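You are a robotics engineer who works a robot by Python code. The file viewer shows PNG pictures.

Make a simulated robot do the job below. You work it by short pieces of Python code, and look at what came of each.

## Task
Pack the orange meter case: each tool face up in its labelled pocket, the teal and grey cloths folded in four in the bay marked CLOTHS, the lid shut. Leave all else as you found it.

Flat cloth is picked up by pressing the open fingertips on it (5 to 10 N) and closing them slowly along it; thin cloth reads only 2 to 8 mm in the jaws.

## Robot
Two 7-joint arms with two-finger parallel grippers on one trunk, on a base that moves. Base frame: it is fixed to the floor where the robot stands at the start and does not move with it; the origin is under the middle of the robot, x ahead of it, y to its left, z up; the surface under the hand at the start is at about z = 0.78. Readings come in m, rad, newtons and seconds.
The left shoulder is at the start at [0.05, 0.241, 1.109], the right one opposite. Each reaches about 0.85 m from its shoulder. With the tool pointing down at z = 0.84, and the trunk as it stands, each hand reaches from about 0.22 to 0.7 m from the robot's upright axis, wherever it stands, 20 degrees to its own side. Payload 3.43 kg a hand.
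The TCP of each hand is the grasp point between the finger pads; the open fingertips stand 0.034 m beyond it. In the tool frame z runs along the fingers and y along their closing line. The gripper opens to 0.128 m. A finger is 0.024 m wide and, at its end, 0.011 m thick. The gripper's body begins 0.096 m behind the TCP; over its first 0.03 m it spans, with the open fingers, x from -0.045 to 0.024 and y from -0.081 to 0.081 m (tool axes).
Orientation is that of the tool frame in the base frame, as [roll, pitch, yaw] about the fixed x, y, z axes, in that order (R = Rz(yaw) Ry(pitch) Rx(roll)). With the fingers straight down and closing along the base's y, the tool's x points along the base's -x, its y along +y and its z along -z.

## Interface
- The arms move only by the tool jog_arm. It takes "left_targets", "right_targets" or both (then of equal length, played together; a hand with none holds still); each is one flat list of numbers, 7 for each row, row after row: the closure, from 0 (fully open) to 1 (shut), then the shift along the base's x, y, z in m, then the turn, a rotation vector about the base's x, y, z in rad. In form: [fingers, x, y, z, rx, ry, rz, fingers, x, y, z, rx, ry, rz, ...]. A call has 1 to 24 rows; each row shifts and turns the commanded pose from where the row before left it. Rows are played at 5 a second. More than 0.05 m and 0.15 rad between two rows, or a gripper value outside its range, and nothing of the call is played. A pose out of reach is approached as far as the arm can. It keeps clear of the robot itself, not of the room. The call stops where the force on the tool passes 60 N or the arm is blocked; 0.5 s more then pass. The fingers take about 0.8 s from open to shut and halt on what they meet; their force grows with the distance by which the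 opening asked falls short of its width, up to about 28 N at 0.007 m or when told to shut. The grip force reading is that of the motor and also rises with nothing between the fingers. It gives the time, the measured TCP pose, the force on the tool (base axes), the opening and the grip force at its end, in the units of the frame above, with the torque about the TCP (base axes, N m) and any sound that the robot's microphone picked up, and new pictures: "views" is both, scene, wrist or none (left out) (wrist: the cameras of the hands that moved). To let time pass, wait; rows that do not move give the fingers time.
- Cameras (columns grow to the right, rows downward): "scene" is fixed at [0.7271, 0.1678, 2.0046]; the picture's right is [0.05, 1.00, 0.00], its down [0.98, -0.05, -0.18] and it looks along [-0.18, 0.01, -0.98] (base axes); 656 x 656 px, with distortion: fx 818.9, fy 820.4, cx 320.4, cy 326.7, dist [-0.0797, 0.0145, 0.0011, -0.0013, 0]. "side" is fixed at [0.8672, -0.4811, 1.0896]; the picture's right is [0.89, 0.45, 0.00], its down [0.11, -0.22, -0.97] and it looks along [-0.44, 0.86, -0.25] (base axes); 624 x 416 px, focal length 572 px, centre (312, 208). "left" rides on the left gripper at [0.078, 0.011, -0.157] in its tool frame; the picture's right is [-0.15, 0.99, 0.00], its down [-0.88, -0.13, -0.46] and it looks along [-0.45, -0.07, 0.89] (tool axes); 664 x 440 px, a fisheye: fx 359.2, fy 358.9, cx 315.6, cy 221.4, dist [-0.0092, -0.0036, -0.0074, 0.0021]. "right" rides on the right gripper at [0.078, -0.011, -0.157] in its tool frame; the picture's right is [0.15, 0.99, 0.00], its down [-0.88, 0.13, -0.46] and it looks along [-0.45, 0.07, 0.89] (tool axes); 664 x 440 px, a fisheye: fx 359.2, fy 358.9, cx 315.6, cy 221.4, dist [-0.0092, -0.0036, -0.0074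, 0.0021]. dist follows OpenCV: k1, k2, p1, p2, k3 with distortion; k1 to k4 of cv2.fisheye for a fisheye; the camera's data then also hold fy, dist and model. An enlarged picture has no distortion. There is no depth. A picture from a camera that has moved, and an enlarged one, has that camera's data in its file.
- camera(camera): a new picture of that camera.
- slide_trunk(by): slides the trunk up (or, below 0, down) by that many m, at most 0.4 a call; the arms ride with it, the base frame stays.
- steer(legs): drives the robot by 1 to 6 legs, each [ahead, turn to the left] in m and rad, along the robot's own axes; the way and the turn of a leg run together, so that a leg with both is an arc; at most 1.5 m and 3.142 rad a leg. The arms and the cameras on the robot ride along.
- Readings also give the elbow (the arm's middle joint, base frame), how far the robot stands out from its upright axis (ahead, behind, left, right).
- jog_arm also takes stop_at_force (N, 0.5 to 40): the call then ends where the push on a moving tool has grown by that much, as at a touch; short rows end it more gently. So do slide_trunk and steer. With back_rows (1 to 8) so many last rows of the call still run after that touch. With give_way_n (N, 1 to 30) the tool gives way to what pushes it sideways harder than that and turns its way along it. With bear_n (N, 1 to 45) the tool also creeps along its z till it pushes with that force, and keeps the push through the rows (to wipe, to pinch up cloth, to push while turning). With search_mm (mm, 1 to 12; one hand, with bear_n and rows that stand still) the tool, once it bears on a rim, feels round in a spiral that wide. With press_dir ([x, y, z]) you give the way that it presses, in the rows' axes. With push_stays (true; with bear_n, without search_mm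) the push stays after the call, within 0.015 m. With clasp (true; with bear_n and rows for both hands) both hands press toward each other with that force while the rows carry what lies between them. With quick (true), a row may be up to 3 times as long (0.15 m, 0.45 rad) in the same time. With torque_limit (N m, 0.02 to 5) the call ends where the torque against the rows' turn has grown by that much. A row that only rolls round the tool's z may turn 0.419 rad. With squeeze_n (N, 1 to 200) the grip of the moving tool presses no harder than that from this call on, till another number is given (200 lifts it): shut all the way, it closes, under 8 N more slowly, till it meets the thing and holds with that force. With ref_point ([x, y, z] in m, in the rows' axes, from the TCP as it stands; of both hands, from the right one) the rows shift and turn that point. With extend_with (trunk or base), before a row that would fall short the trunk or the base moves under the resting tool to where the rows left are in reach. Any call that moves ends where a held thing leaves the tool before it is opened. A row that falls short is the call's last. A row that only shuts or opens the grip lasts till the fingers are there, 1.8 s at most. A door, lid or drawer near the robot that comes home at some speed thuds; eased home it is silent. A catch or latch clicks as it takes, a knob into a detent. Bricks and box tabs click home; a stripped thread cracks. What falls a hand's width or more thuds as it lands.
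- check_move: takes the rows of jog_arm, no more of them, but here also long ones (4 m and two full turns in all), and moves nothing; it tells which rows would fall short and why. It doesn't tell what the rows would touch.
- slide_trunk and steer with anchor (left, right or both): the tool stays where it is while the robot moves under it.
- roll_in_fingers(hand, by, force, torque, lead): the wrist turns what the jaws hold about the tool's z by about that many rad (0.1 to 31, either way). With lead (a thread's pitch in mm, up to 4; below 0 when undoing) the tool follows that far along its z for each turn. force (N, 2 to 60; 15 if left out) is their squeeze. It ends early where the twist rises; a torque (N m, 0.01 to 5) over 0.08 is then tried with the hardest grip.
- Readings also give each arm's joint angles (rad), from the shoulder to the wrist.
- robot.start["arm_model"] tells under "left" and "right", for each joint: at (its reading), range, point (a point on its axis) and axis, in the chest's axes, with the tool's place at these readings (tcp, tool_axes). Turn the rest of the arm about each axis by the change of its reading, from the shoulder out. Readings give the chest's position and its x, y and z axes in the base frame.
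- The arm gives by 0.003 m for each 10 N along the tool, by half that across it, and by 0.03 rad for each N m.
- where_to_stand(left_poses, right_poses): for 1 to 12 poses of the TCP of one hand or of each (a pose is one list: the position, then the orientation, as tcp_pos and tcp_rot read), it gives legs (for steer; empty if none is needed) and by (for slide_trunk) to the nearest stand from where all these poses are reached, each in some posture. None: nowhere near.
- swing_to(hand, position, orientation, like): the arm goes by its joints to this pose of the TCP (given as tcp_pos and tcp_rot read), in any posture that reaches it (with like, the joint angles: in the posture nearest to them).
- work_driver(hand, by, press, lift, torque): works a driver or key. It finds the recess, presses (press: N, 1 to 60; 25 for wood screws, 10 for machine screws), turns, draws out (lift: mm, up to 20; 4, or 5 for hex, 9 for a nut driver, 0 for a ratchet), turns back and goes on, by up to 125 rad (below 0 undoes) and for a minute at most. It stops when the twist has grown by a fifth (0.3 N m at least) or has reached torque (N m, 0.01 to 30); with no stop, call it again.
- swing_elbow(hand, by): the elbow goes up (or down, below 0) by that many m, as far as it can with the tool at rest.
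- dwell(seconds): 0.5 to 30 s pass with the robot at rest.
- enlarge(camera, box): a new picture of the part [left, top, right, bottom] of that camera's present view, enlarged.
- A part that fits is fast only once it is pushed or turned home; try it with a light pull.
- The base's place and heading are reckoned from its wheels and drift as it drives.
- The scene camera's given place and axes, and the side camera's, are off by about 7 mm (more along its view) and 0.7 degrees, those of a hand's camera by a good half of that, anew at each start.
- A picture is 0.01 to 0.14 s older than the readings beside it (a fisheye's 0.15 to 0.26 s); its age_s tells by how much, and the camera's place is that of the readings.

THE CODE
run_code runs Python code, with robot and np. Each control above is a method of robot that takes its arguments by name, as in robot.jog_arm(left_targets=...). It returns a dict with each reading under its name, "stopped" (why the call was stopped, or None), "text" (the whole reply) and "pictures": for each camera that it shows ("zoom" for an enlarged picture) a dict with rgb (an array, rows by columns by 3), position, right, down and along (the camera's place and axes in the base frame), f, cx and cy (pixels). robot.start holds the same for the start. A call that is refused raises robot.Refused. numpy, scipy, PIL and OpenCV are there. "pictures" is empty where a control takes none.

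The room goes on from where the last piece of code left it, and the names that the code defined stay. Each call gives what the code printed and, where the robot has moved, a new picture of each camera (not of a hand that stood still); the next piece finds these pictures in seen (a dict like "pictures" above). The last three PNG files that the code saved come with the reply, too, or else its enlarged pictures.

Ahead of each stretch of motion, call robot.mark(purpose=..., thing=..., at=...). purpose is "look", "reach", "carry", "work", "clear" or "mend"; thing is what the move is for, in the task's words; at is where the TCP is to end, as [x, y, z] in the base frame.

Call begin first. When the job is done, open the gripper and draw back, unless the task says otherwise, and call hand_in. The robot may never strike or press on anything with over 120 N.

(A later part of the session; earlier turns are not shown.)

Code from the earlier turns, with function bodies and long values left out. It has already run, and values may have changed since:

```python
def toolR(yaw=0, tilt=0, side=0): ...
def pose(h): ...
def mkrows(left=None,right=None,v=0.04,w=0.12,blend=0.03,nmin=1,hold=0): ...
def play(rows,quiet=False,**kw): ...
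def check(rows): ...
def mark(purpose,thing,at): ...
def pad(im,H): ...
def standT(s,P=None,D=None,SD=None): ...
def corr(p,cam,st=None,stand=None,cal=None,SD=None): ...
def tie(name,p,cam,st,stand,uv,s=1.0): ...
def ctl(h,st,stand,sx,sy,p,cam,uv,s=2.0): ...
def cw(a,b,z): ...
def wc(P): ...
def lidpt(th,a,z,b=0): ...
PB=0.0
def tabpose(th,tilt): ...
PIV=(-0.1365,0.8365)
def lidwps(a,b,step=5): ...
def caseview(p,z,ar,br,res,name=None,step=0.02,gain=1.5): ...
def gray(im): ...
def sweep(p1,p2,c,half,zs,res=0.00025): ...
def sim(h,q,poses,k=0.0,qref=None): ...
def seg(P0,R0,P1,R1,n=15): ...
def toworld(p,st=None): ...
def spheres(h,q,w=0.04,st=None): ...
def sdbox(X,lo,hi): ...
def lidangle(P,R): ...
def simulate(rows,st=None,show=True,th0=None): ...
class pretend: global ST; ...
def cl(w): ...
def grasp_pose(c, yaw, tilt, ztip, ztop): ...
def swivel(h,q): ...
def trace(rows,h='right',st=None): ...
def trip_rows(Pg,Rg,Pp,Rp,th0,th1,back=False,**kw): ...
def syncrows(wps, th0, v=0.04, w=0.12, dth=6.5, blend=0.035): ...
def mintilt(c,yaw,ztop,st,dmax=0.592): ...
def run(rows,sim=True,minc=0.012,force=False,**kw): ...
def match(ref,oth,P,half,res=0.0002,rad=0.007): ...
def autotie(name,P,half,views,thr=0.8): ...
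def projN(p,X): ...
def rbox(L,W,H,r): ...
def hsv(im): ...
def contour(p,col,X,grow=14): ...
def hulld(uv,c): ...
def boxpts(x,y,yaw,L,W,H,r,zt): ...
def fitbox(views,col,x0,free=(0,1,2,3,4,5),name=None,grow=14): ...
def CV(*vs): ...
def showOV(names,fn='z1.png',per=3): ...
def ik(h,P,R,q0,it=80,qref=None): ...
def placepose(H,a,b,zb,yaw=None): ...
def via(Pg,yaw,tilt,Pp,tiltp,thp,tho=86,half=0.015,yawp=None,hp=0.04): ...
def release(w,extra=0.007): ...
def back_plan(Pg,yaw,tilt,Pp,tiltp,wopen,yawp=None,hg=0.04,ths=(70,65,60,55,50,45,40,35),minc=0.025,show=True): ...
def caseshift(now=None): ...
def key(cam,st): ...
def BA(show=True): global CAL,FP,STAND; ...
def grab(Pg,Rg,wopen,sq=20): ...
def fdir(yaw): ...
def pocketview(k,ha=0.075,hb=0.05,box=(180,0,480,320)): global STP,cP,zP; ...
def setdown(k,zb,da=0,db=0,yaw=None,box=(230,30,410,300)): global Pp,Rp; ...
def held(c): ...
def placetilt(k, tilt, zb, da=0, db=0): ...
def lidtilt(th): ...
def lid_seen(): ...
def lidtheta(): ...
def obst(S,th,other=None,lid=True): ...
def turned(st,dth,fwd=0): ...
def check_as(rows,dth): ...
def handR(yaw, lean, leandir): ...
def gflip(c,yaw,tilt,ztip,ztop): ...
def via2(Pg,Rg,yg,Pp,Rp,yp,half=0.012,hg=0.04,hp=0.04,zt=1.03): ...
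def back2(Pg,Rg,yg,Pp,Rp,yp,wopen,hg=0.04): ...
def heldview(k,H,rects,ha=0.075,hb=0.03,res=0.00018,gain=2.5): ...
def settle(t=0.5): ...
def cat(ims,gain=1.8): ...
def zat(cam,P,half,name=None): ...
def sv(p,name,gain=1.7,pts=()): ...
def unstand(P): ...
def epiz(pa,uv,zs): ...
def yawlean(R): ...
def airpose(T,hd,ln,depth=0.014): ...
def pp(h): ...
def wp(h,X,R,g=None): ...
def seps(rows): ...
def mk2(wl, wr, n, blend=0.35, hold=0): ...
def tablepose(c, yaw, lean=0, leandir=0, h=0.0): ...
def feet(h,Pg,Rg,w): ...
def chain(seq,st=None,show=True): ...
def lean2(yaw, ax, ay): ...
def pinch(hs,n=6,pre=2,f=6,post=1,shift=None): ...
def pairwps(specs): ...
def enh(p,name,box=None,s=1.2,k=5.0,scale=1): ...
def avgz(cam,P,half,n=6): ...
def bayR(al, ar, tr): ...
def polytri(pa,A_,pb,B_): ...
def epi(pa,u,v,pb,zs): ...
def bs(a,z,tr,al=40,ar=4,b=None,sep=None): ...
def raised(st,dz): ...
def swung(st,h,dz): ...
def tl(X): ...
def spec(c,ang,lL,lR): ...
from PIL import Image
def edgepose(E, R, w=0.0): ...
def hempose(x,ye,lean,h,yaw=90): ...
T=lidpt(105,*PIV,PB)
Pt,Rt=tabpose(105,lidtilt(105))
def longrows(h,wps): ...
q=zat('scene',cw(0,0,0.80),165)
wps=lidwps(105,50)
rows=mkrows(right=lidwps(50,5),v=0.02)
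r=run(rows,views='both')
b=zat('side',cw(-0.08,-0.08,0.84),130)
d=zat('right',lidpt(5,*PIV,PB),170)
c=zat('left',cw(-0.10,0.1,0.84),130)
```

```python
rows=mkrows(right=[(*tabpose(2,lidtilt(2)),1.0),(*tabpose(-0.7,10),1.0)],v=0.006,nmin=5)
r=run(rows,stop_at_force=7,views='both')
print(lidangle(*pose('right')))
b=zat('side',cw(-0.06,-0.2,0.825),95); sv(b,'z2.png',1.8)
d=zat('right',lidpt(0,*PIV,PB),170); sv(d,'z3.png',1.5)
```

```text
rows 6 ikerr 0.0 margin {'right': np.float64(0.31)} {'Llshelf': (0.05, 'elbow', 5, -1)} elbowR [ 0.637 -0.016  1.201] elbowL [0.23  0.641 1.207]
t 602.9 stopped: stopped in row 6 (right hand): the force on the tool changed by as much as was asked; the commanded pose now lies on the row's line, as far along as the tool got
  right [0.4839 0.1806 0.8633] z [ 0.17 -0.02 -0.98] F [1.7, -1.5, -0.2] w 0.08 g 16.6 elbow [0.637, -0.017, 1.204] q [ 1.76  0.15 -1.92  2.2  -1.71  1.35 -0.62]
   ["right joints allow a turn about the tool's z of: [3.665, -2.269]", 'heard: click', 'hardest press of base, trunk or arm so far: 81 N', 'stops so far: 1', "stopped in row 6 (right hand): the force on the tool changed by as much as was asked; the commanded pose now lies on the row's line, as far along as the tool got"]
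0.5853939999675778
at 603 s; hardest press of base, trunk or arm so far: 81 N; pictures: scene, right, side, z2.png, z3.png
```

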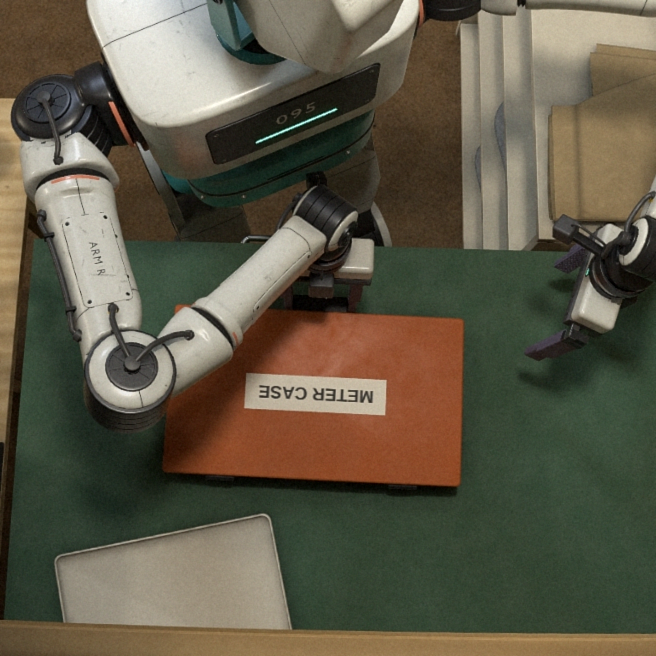

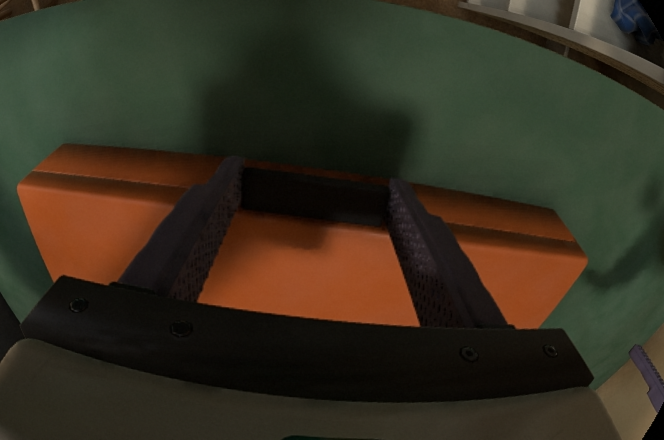

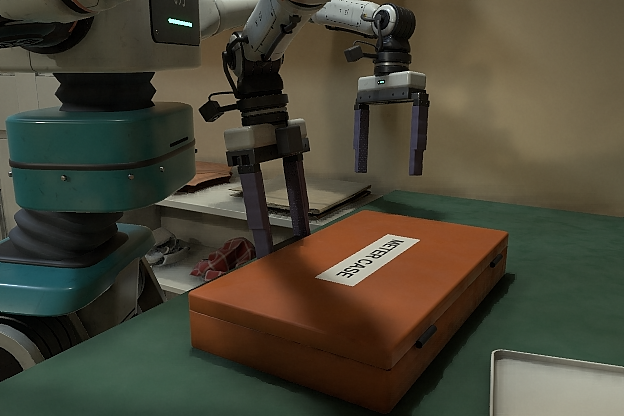

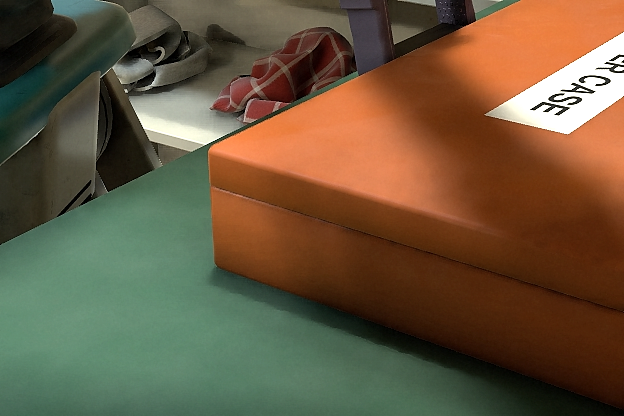

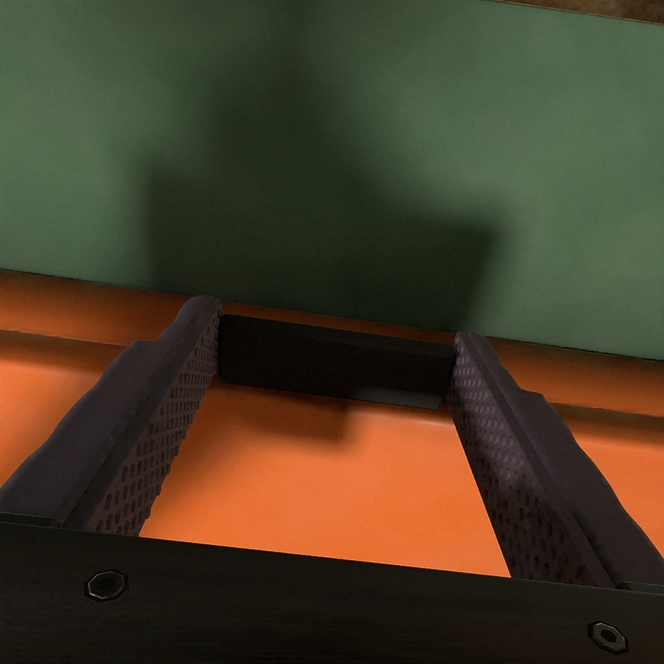

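```python
LIDHELD=False; TH=0
P,R=pose('right')
mark('clear','lid',[0.53,0.03,1.0])
r=play({'right':np.array([[cl(0.11),0,0,0,0,0,0]],float)},squeeze_n=200,views='none')
rows=mkrows(right=[(P-R[:,2]*0.05,R,cl(0.12)),(np.array([0.53,0.03,1.0]),toolR(-12,8),0.0)],v=0.03)
r=run(rows,minc=-0.002,views='both')
now={k:robot.camera(camera=k)['pictures'][k] for k in('scene','side')}
b=zat('side',cw(-0.06,-0.2,0.825),95); sv(b,'z2.png',1.8)
print(list(robot.start['pictures'].keys()))
s0=robot.start['pictures']
Image.fromarray(np.hstack([s0['scene']['rgb'],now['scene']['rgb']])).save('z1.png')
Image.fromarray(np.hstack([s0['side']['rgb'],now['side']['rgb']])).save('z3.png')
```

```text
t 603.6 stopped: None
  right [0.483  0.1807 0.8633] z [ 0.17 -0.02 -0.99] F [1.7, -0.1, -0.9] w 0.11 g 0.1 elbow [0.637, -0.019, 1.204] q [ 1.76  0.16 -1.92  2.2  -1.71  1.34 -0.63]
   ["right joints allow a turn about the tool's z of: [3.665, -2.269]", 'hardest press of base, trunk or arm so far: 81 N', 'stops so far: 1']
rows 10 ikerr 0.0 margin {'right': np.float64(0.0)} {'Rlid': (0.009, 'finger', 0, 0), 'Llshelf': (0.05, 'elbow', 9, 0)} elbowR [ 0.604 -0.241  1.251] elbowL [0.229 0.642 1.207]
t 606.1 stopped: None
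  right [0.5321 0.0308 1.0009] z [ 0.13 -0.03 -0.99] F [-0.9, 1.3, -1.3] w 0.127 g 0.1 elbow [0.603, -0.245, 1.249] q [ 2.05  0.88 -1.66  2.51 -1.27  1.58 -0.96]
   ["right joints allow a turn about the tool's z of: [0.0, 0.0]", 'hardest press of base, trunk or arm so far: 81 N', 'stops so far: 1']
['scene', 'right', 'left', 'side']
at 606 s; hardest press of base, trunk or arm so far: 81 N; pictures: scene, right, side, z2.png, z1.png, z3.png
```

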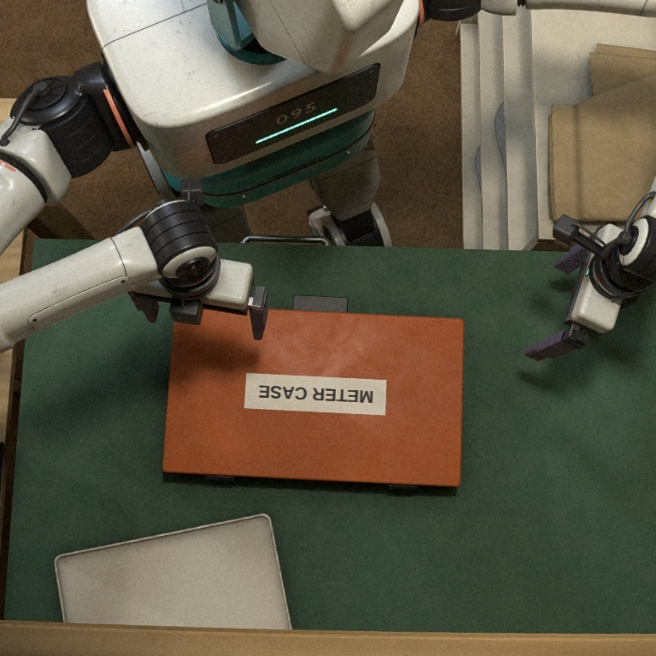

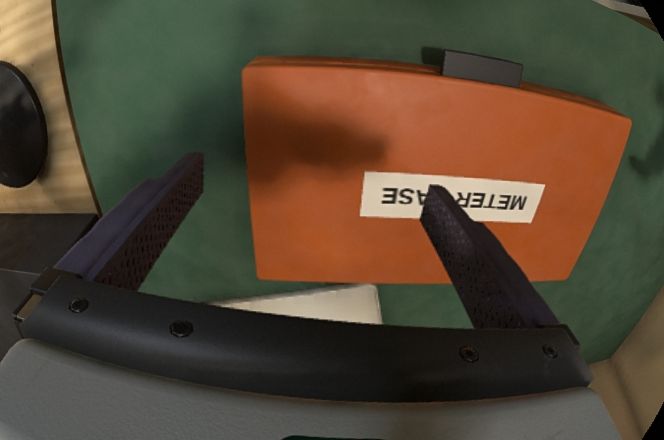

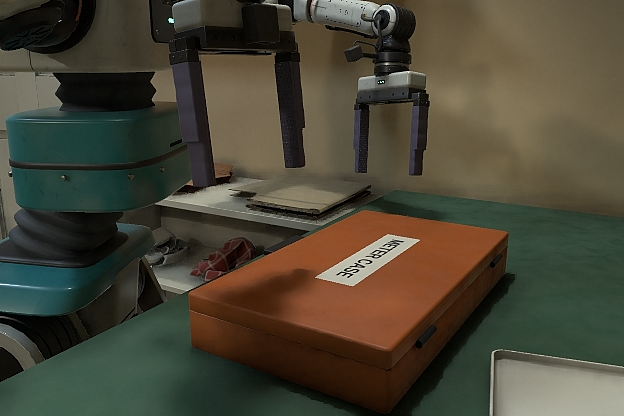

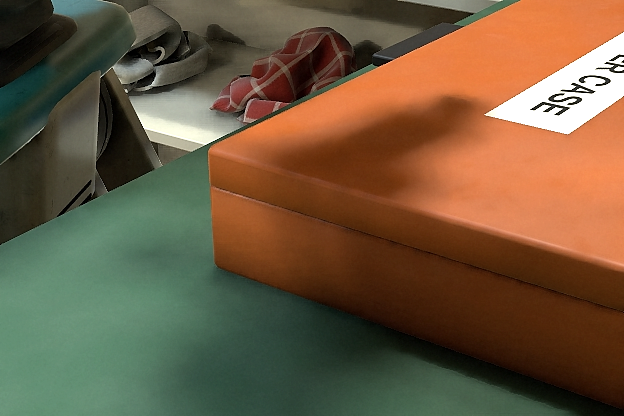

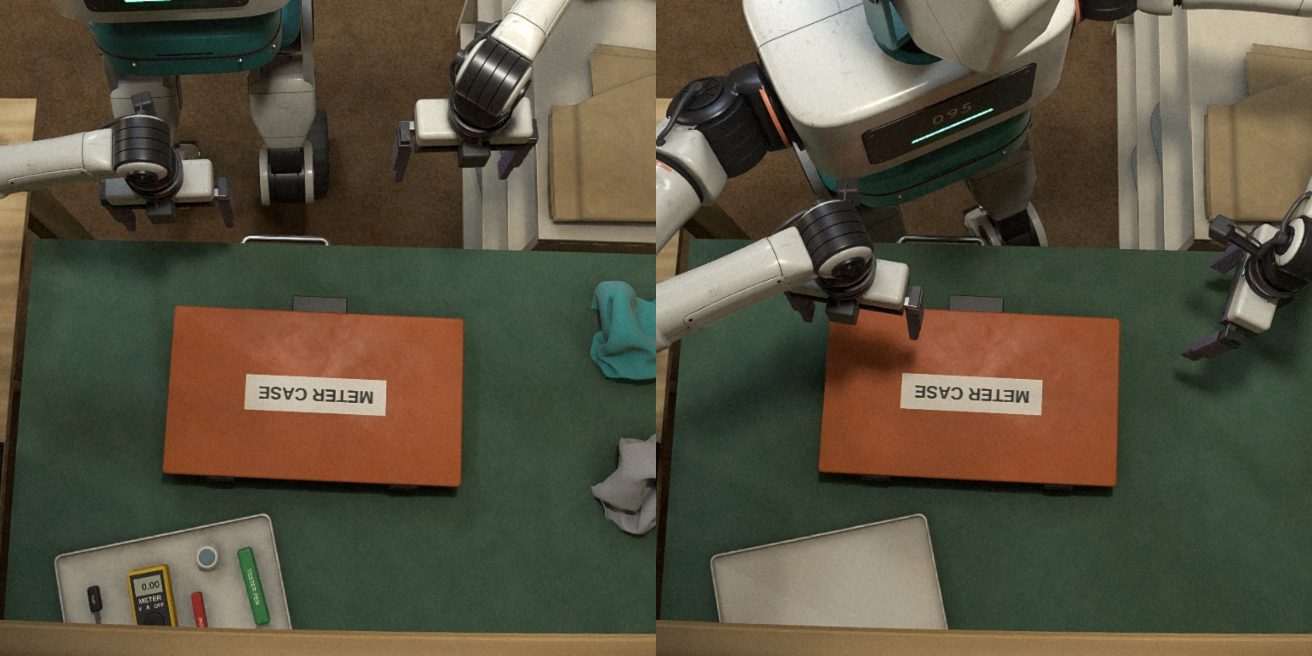

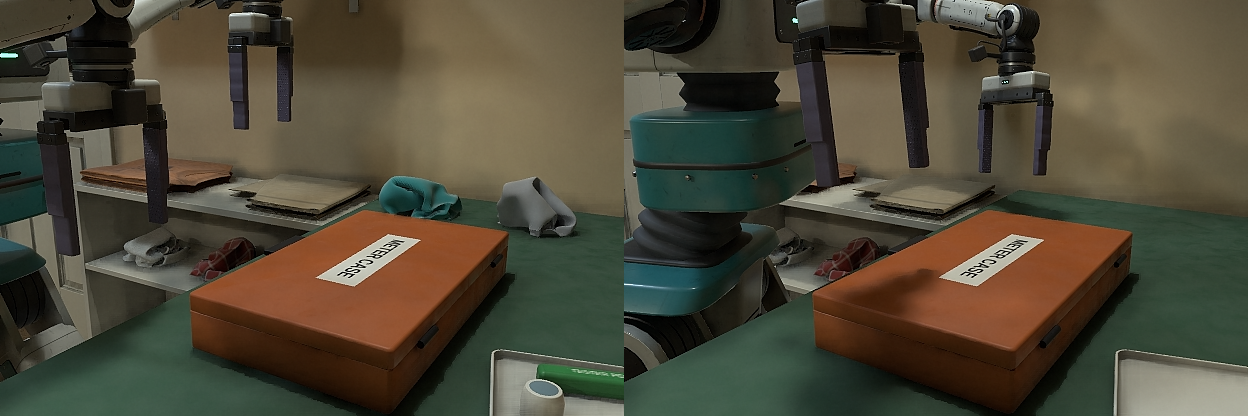

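Request:
hand_in()

```text
Handed in.
```

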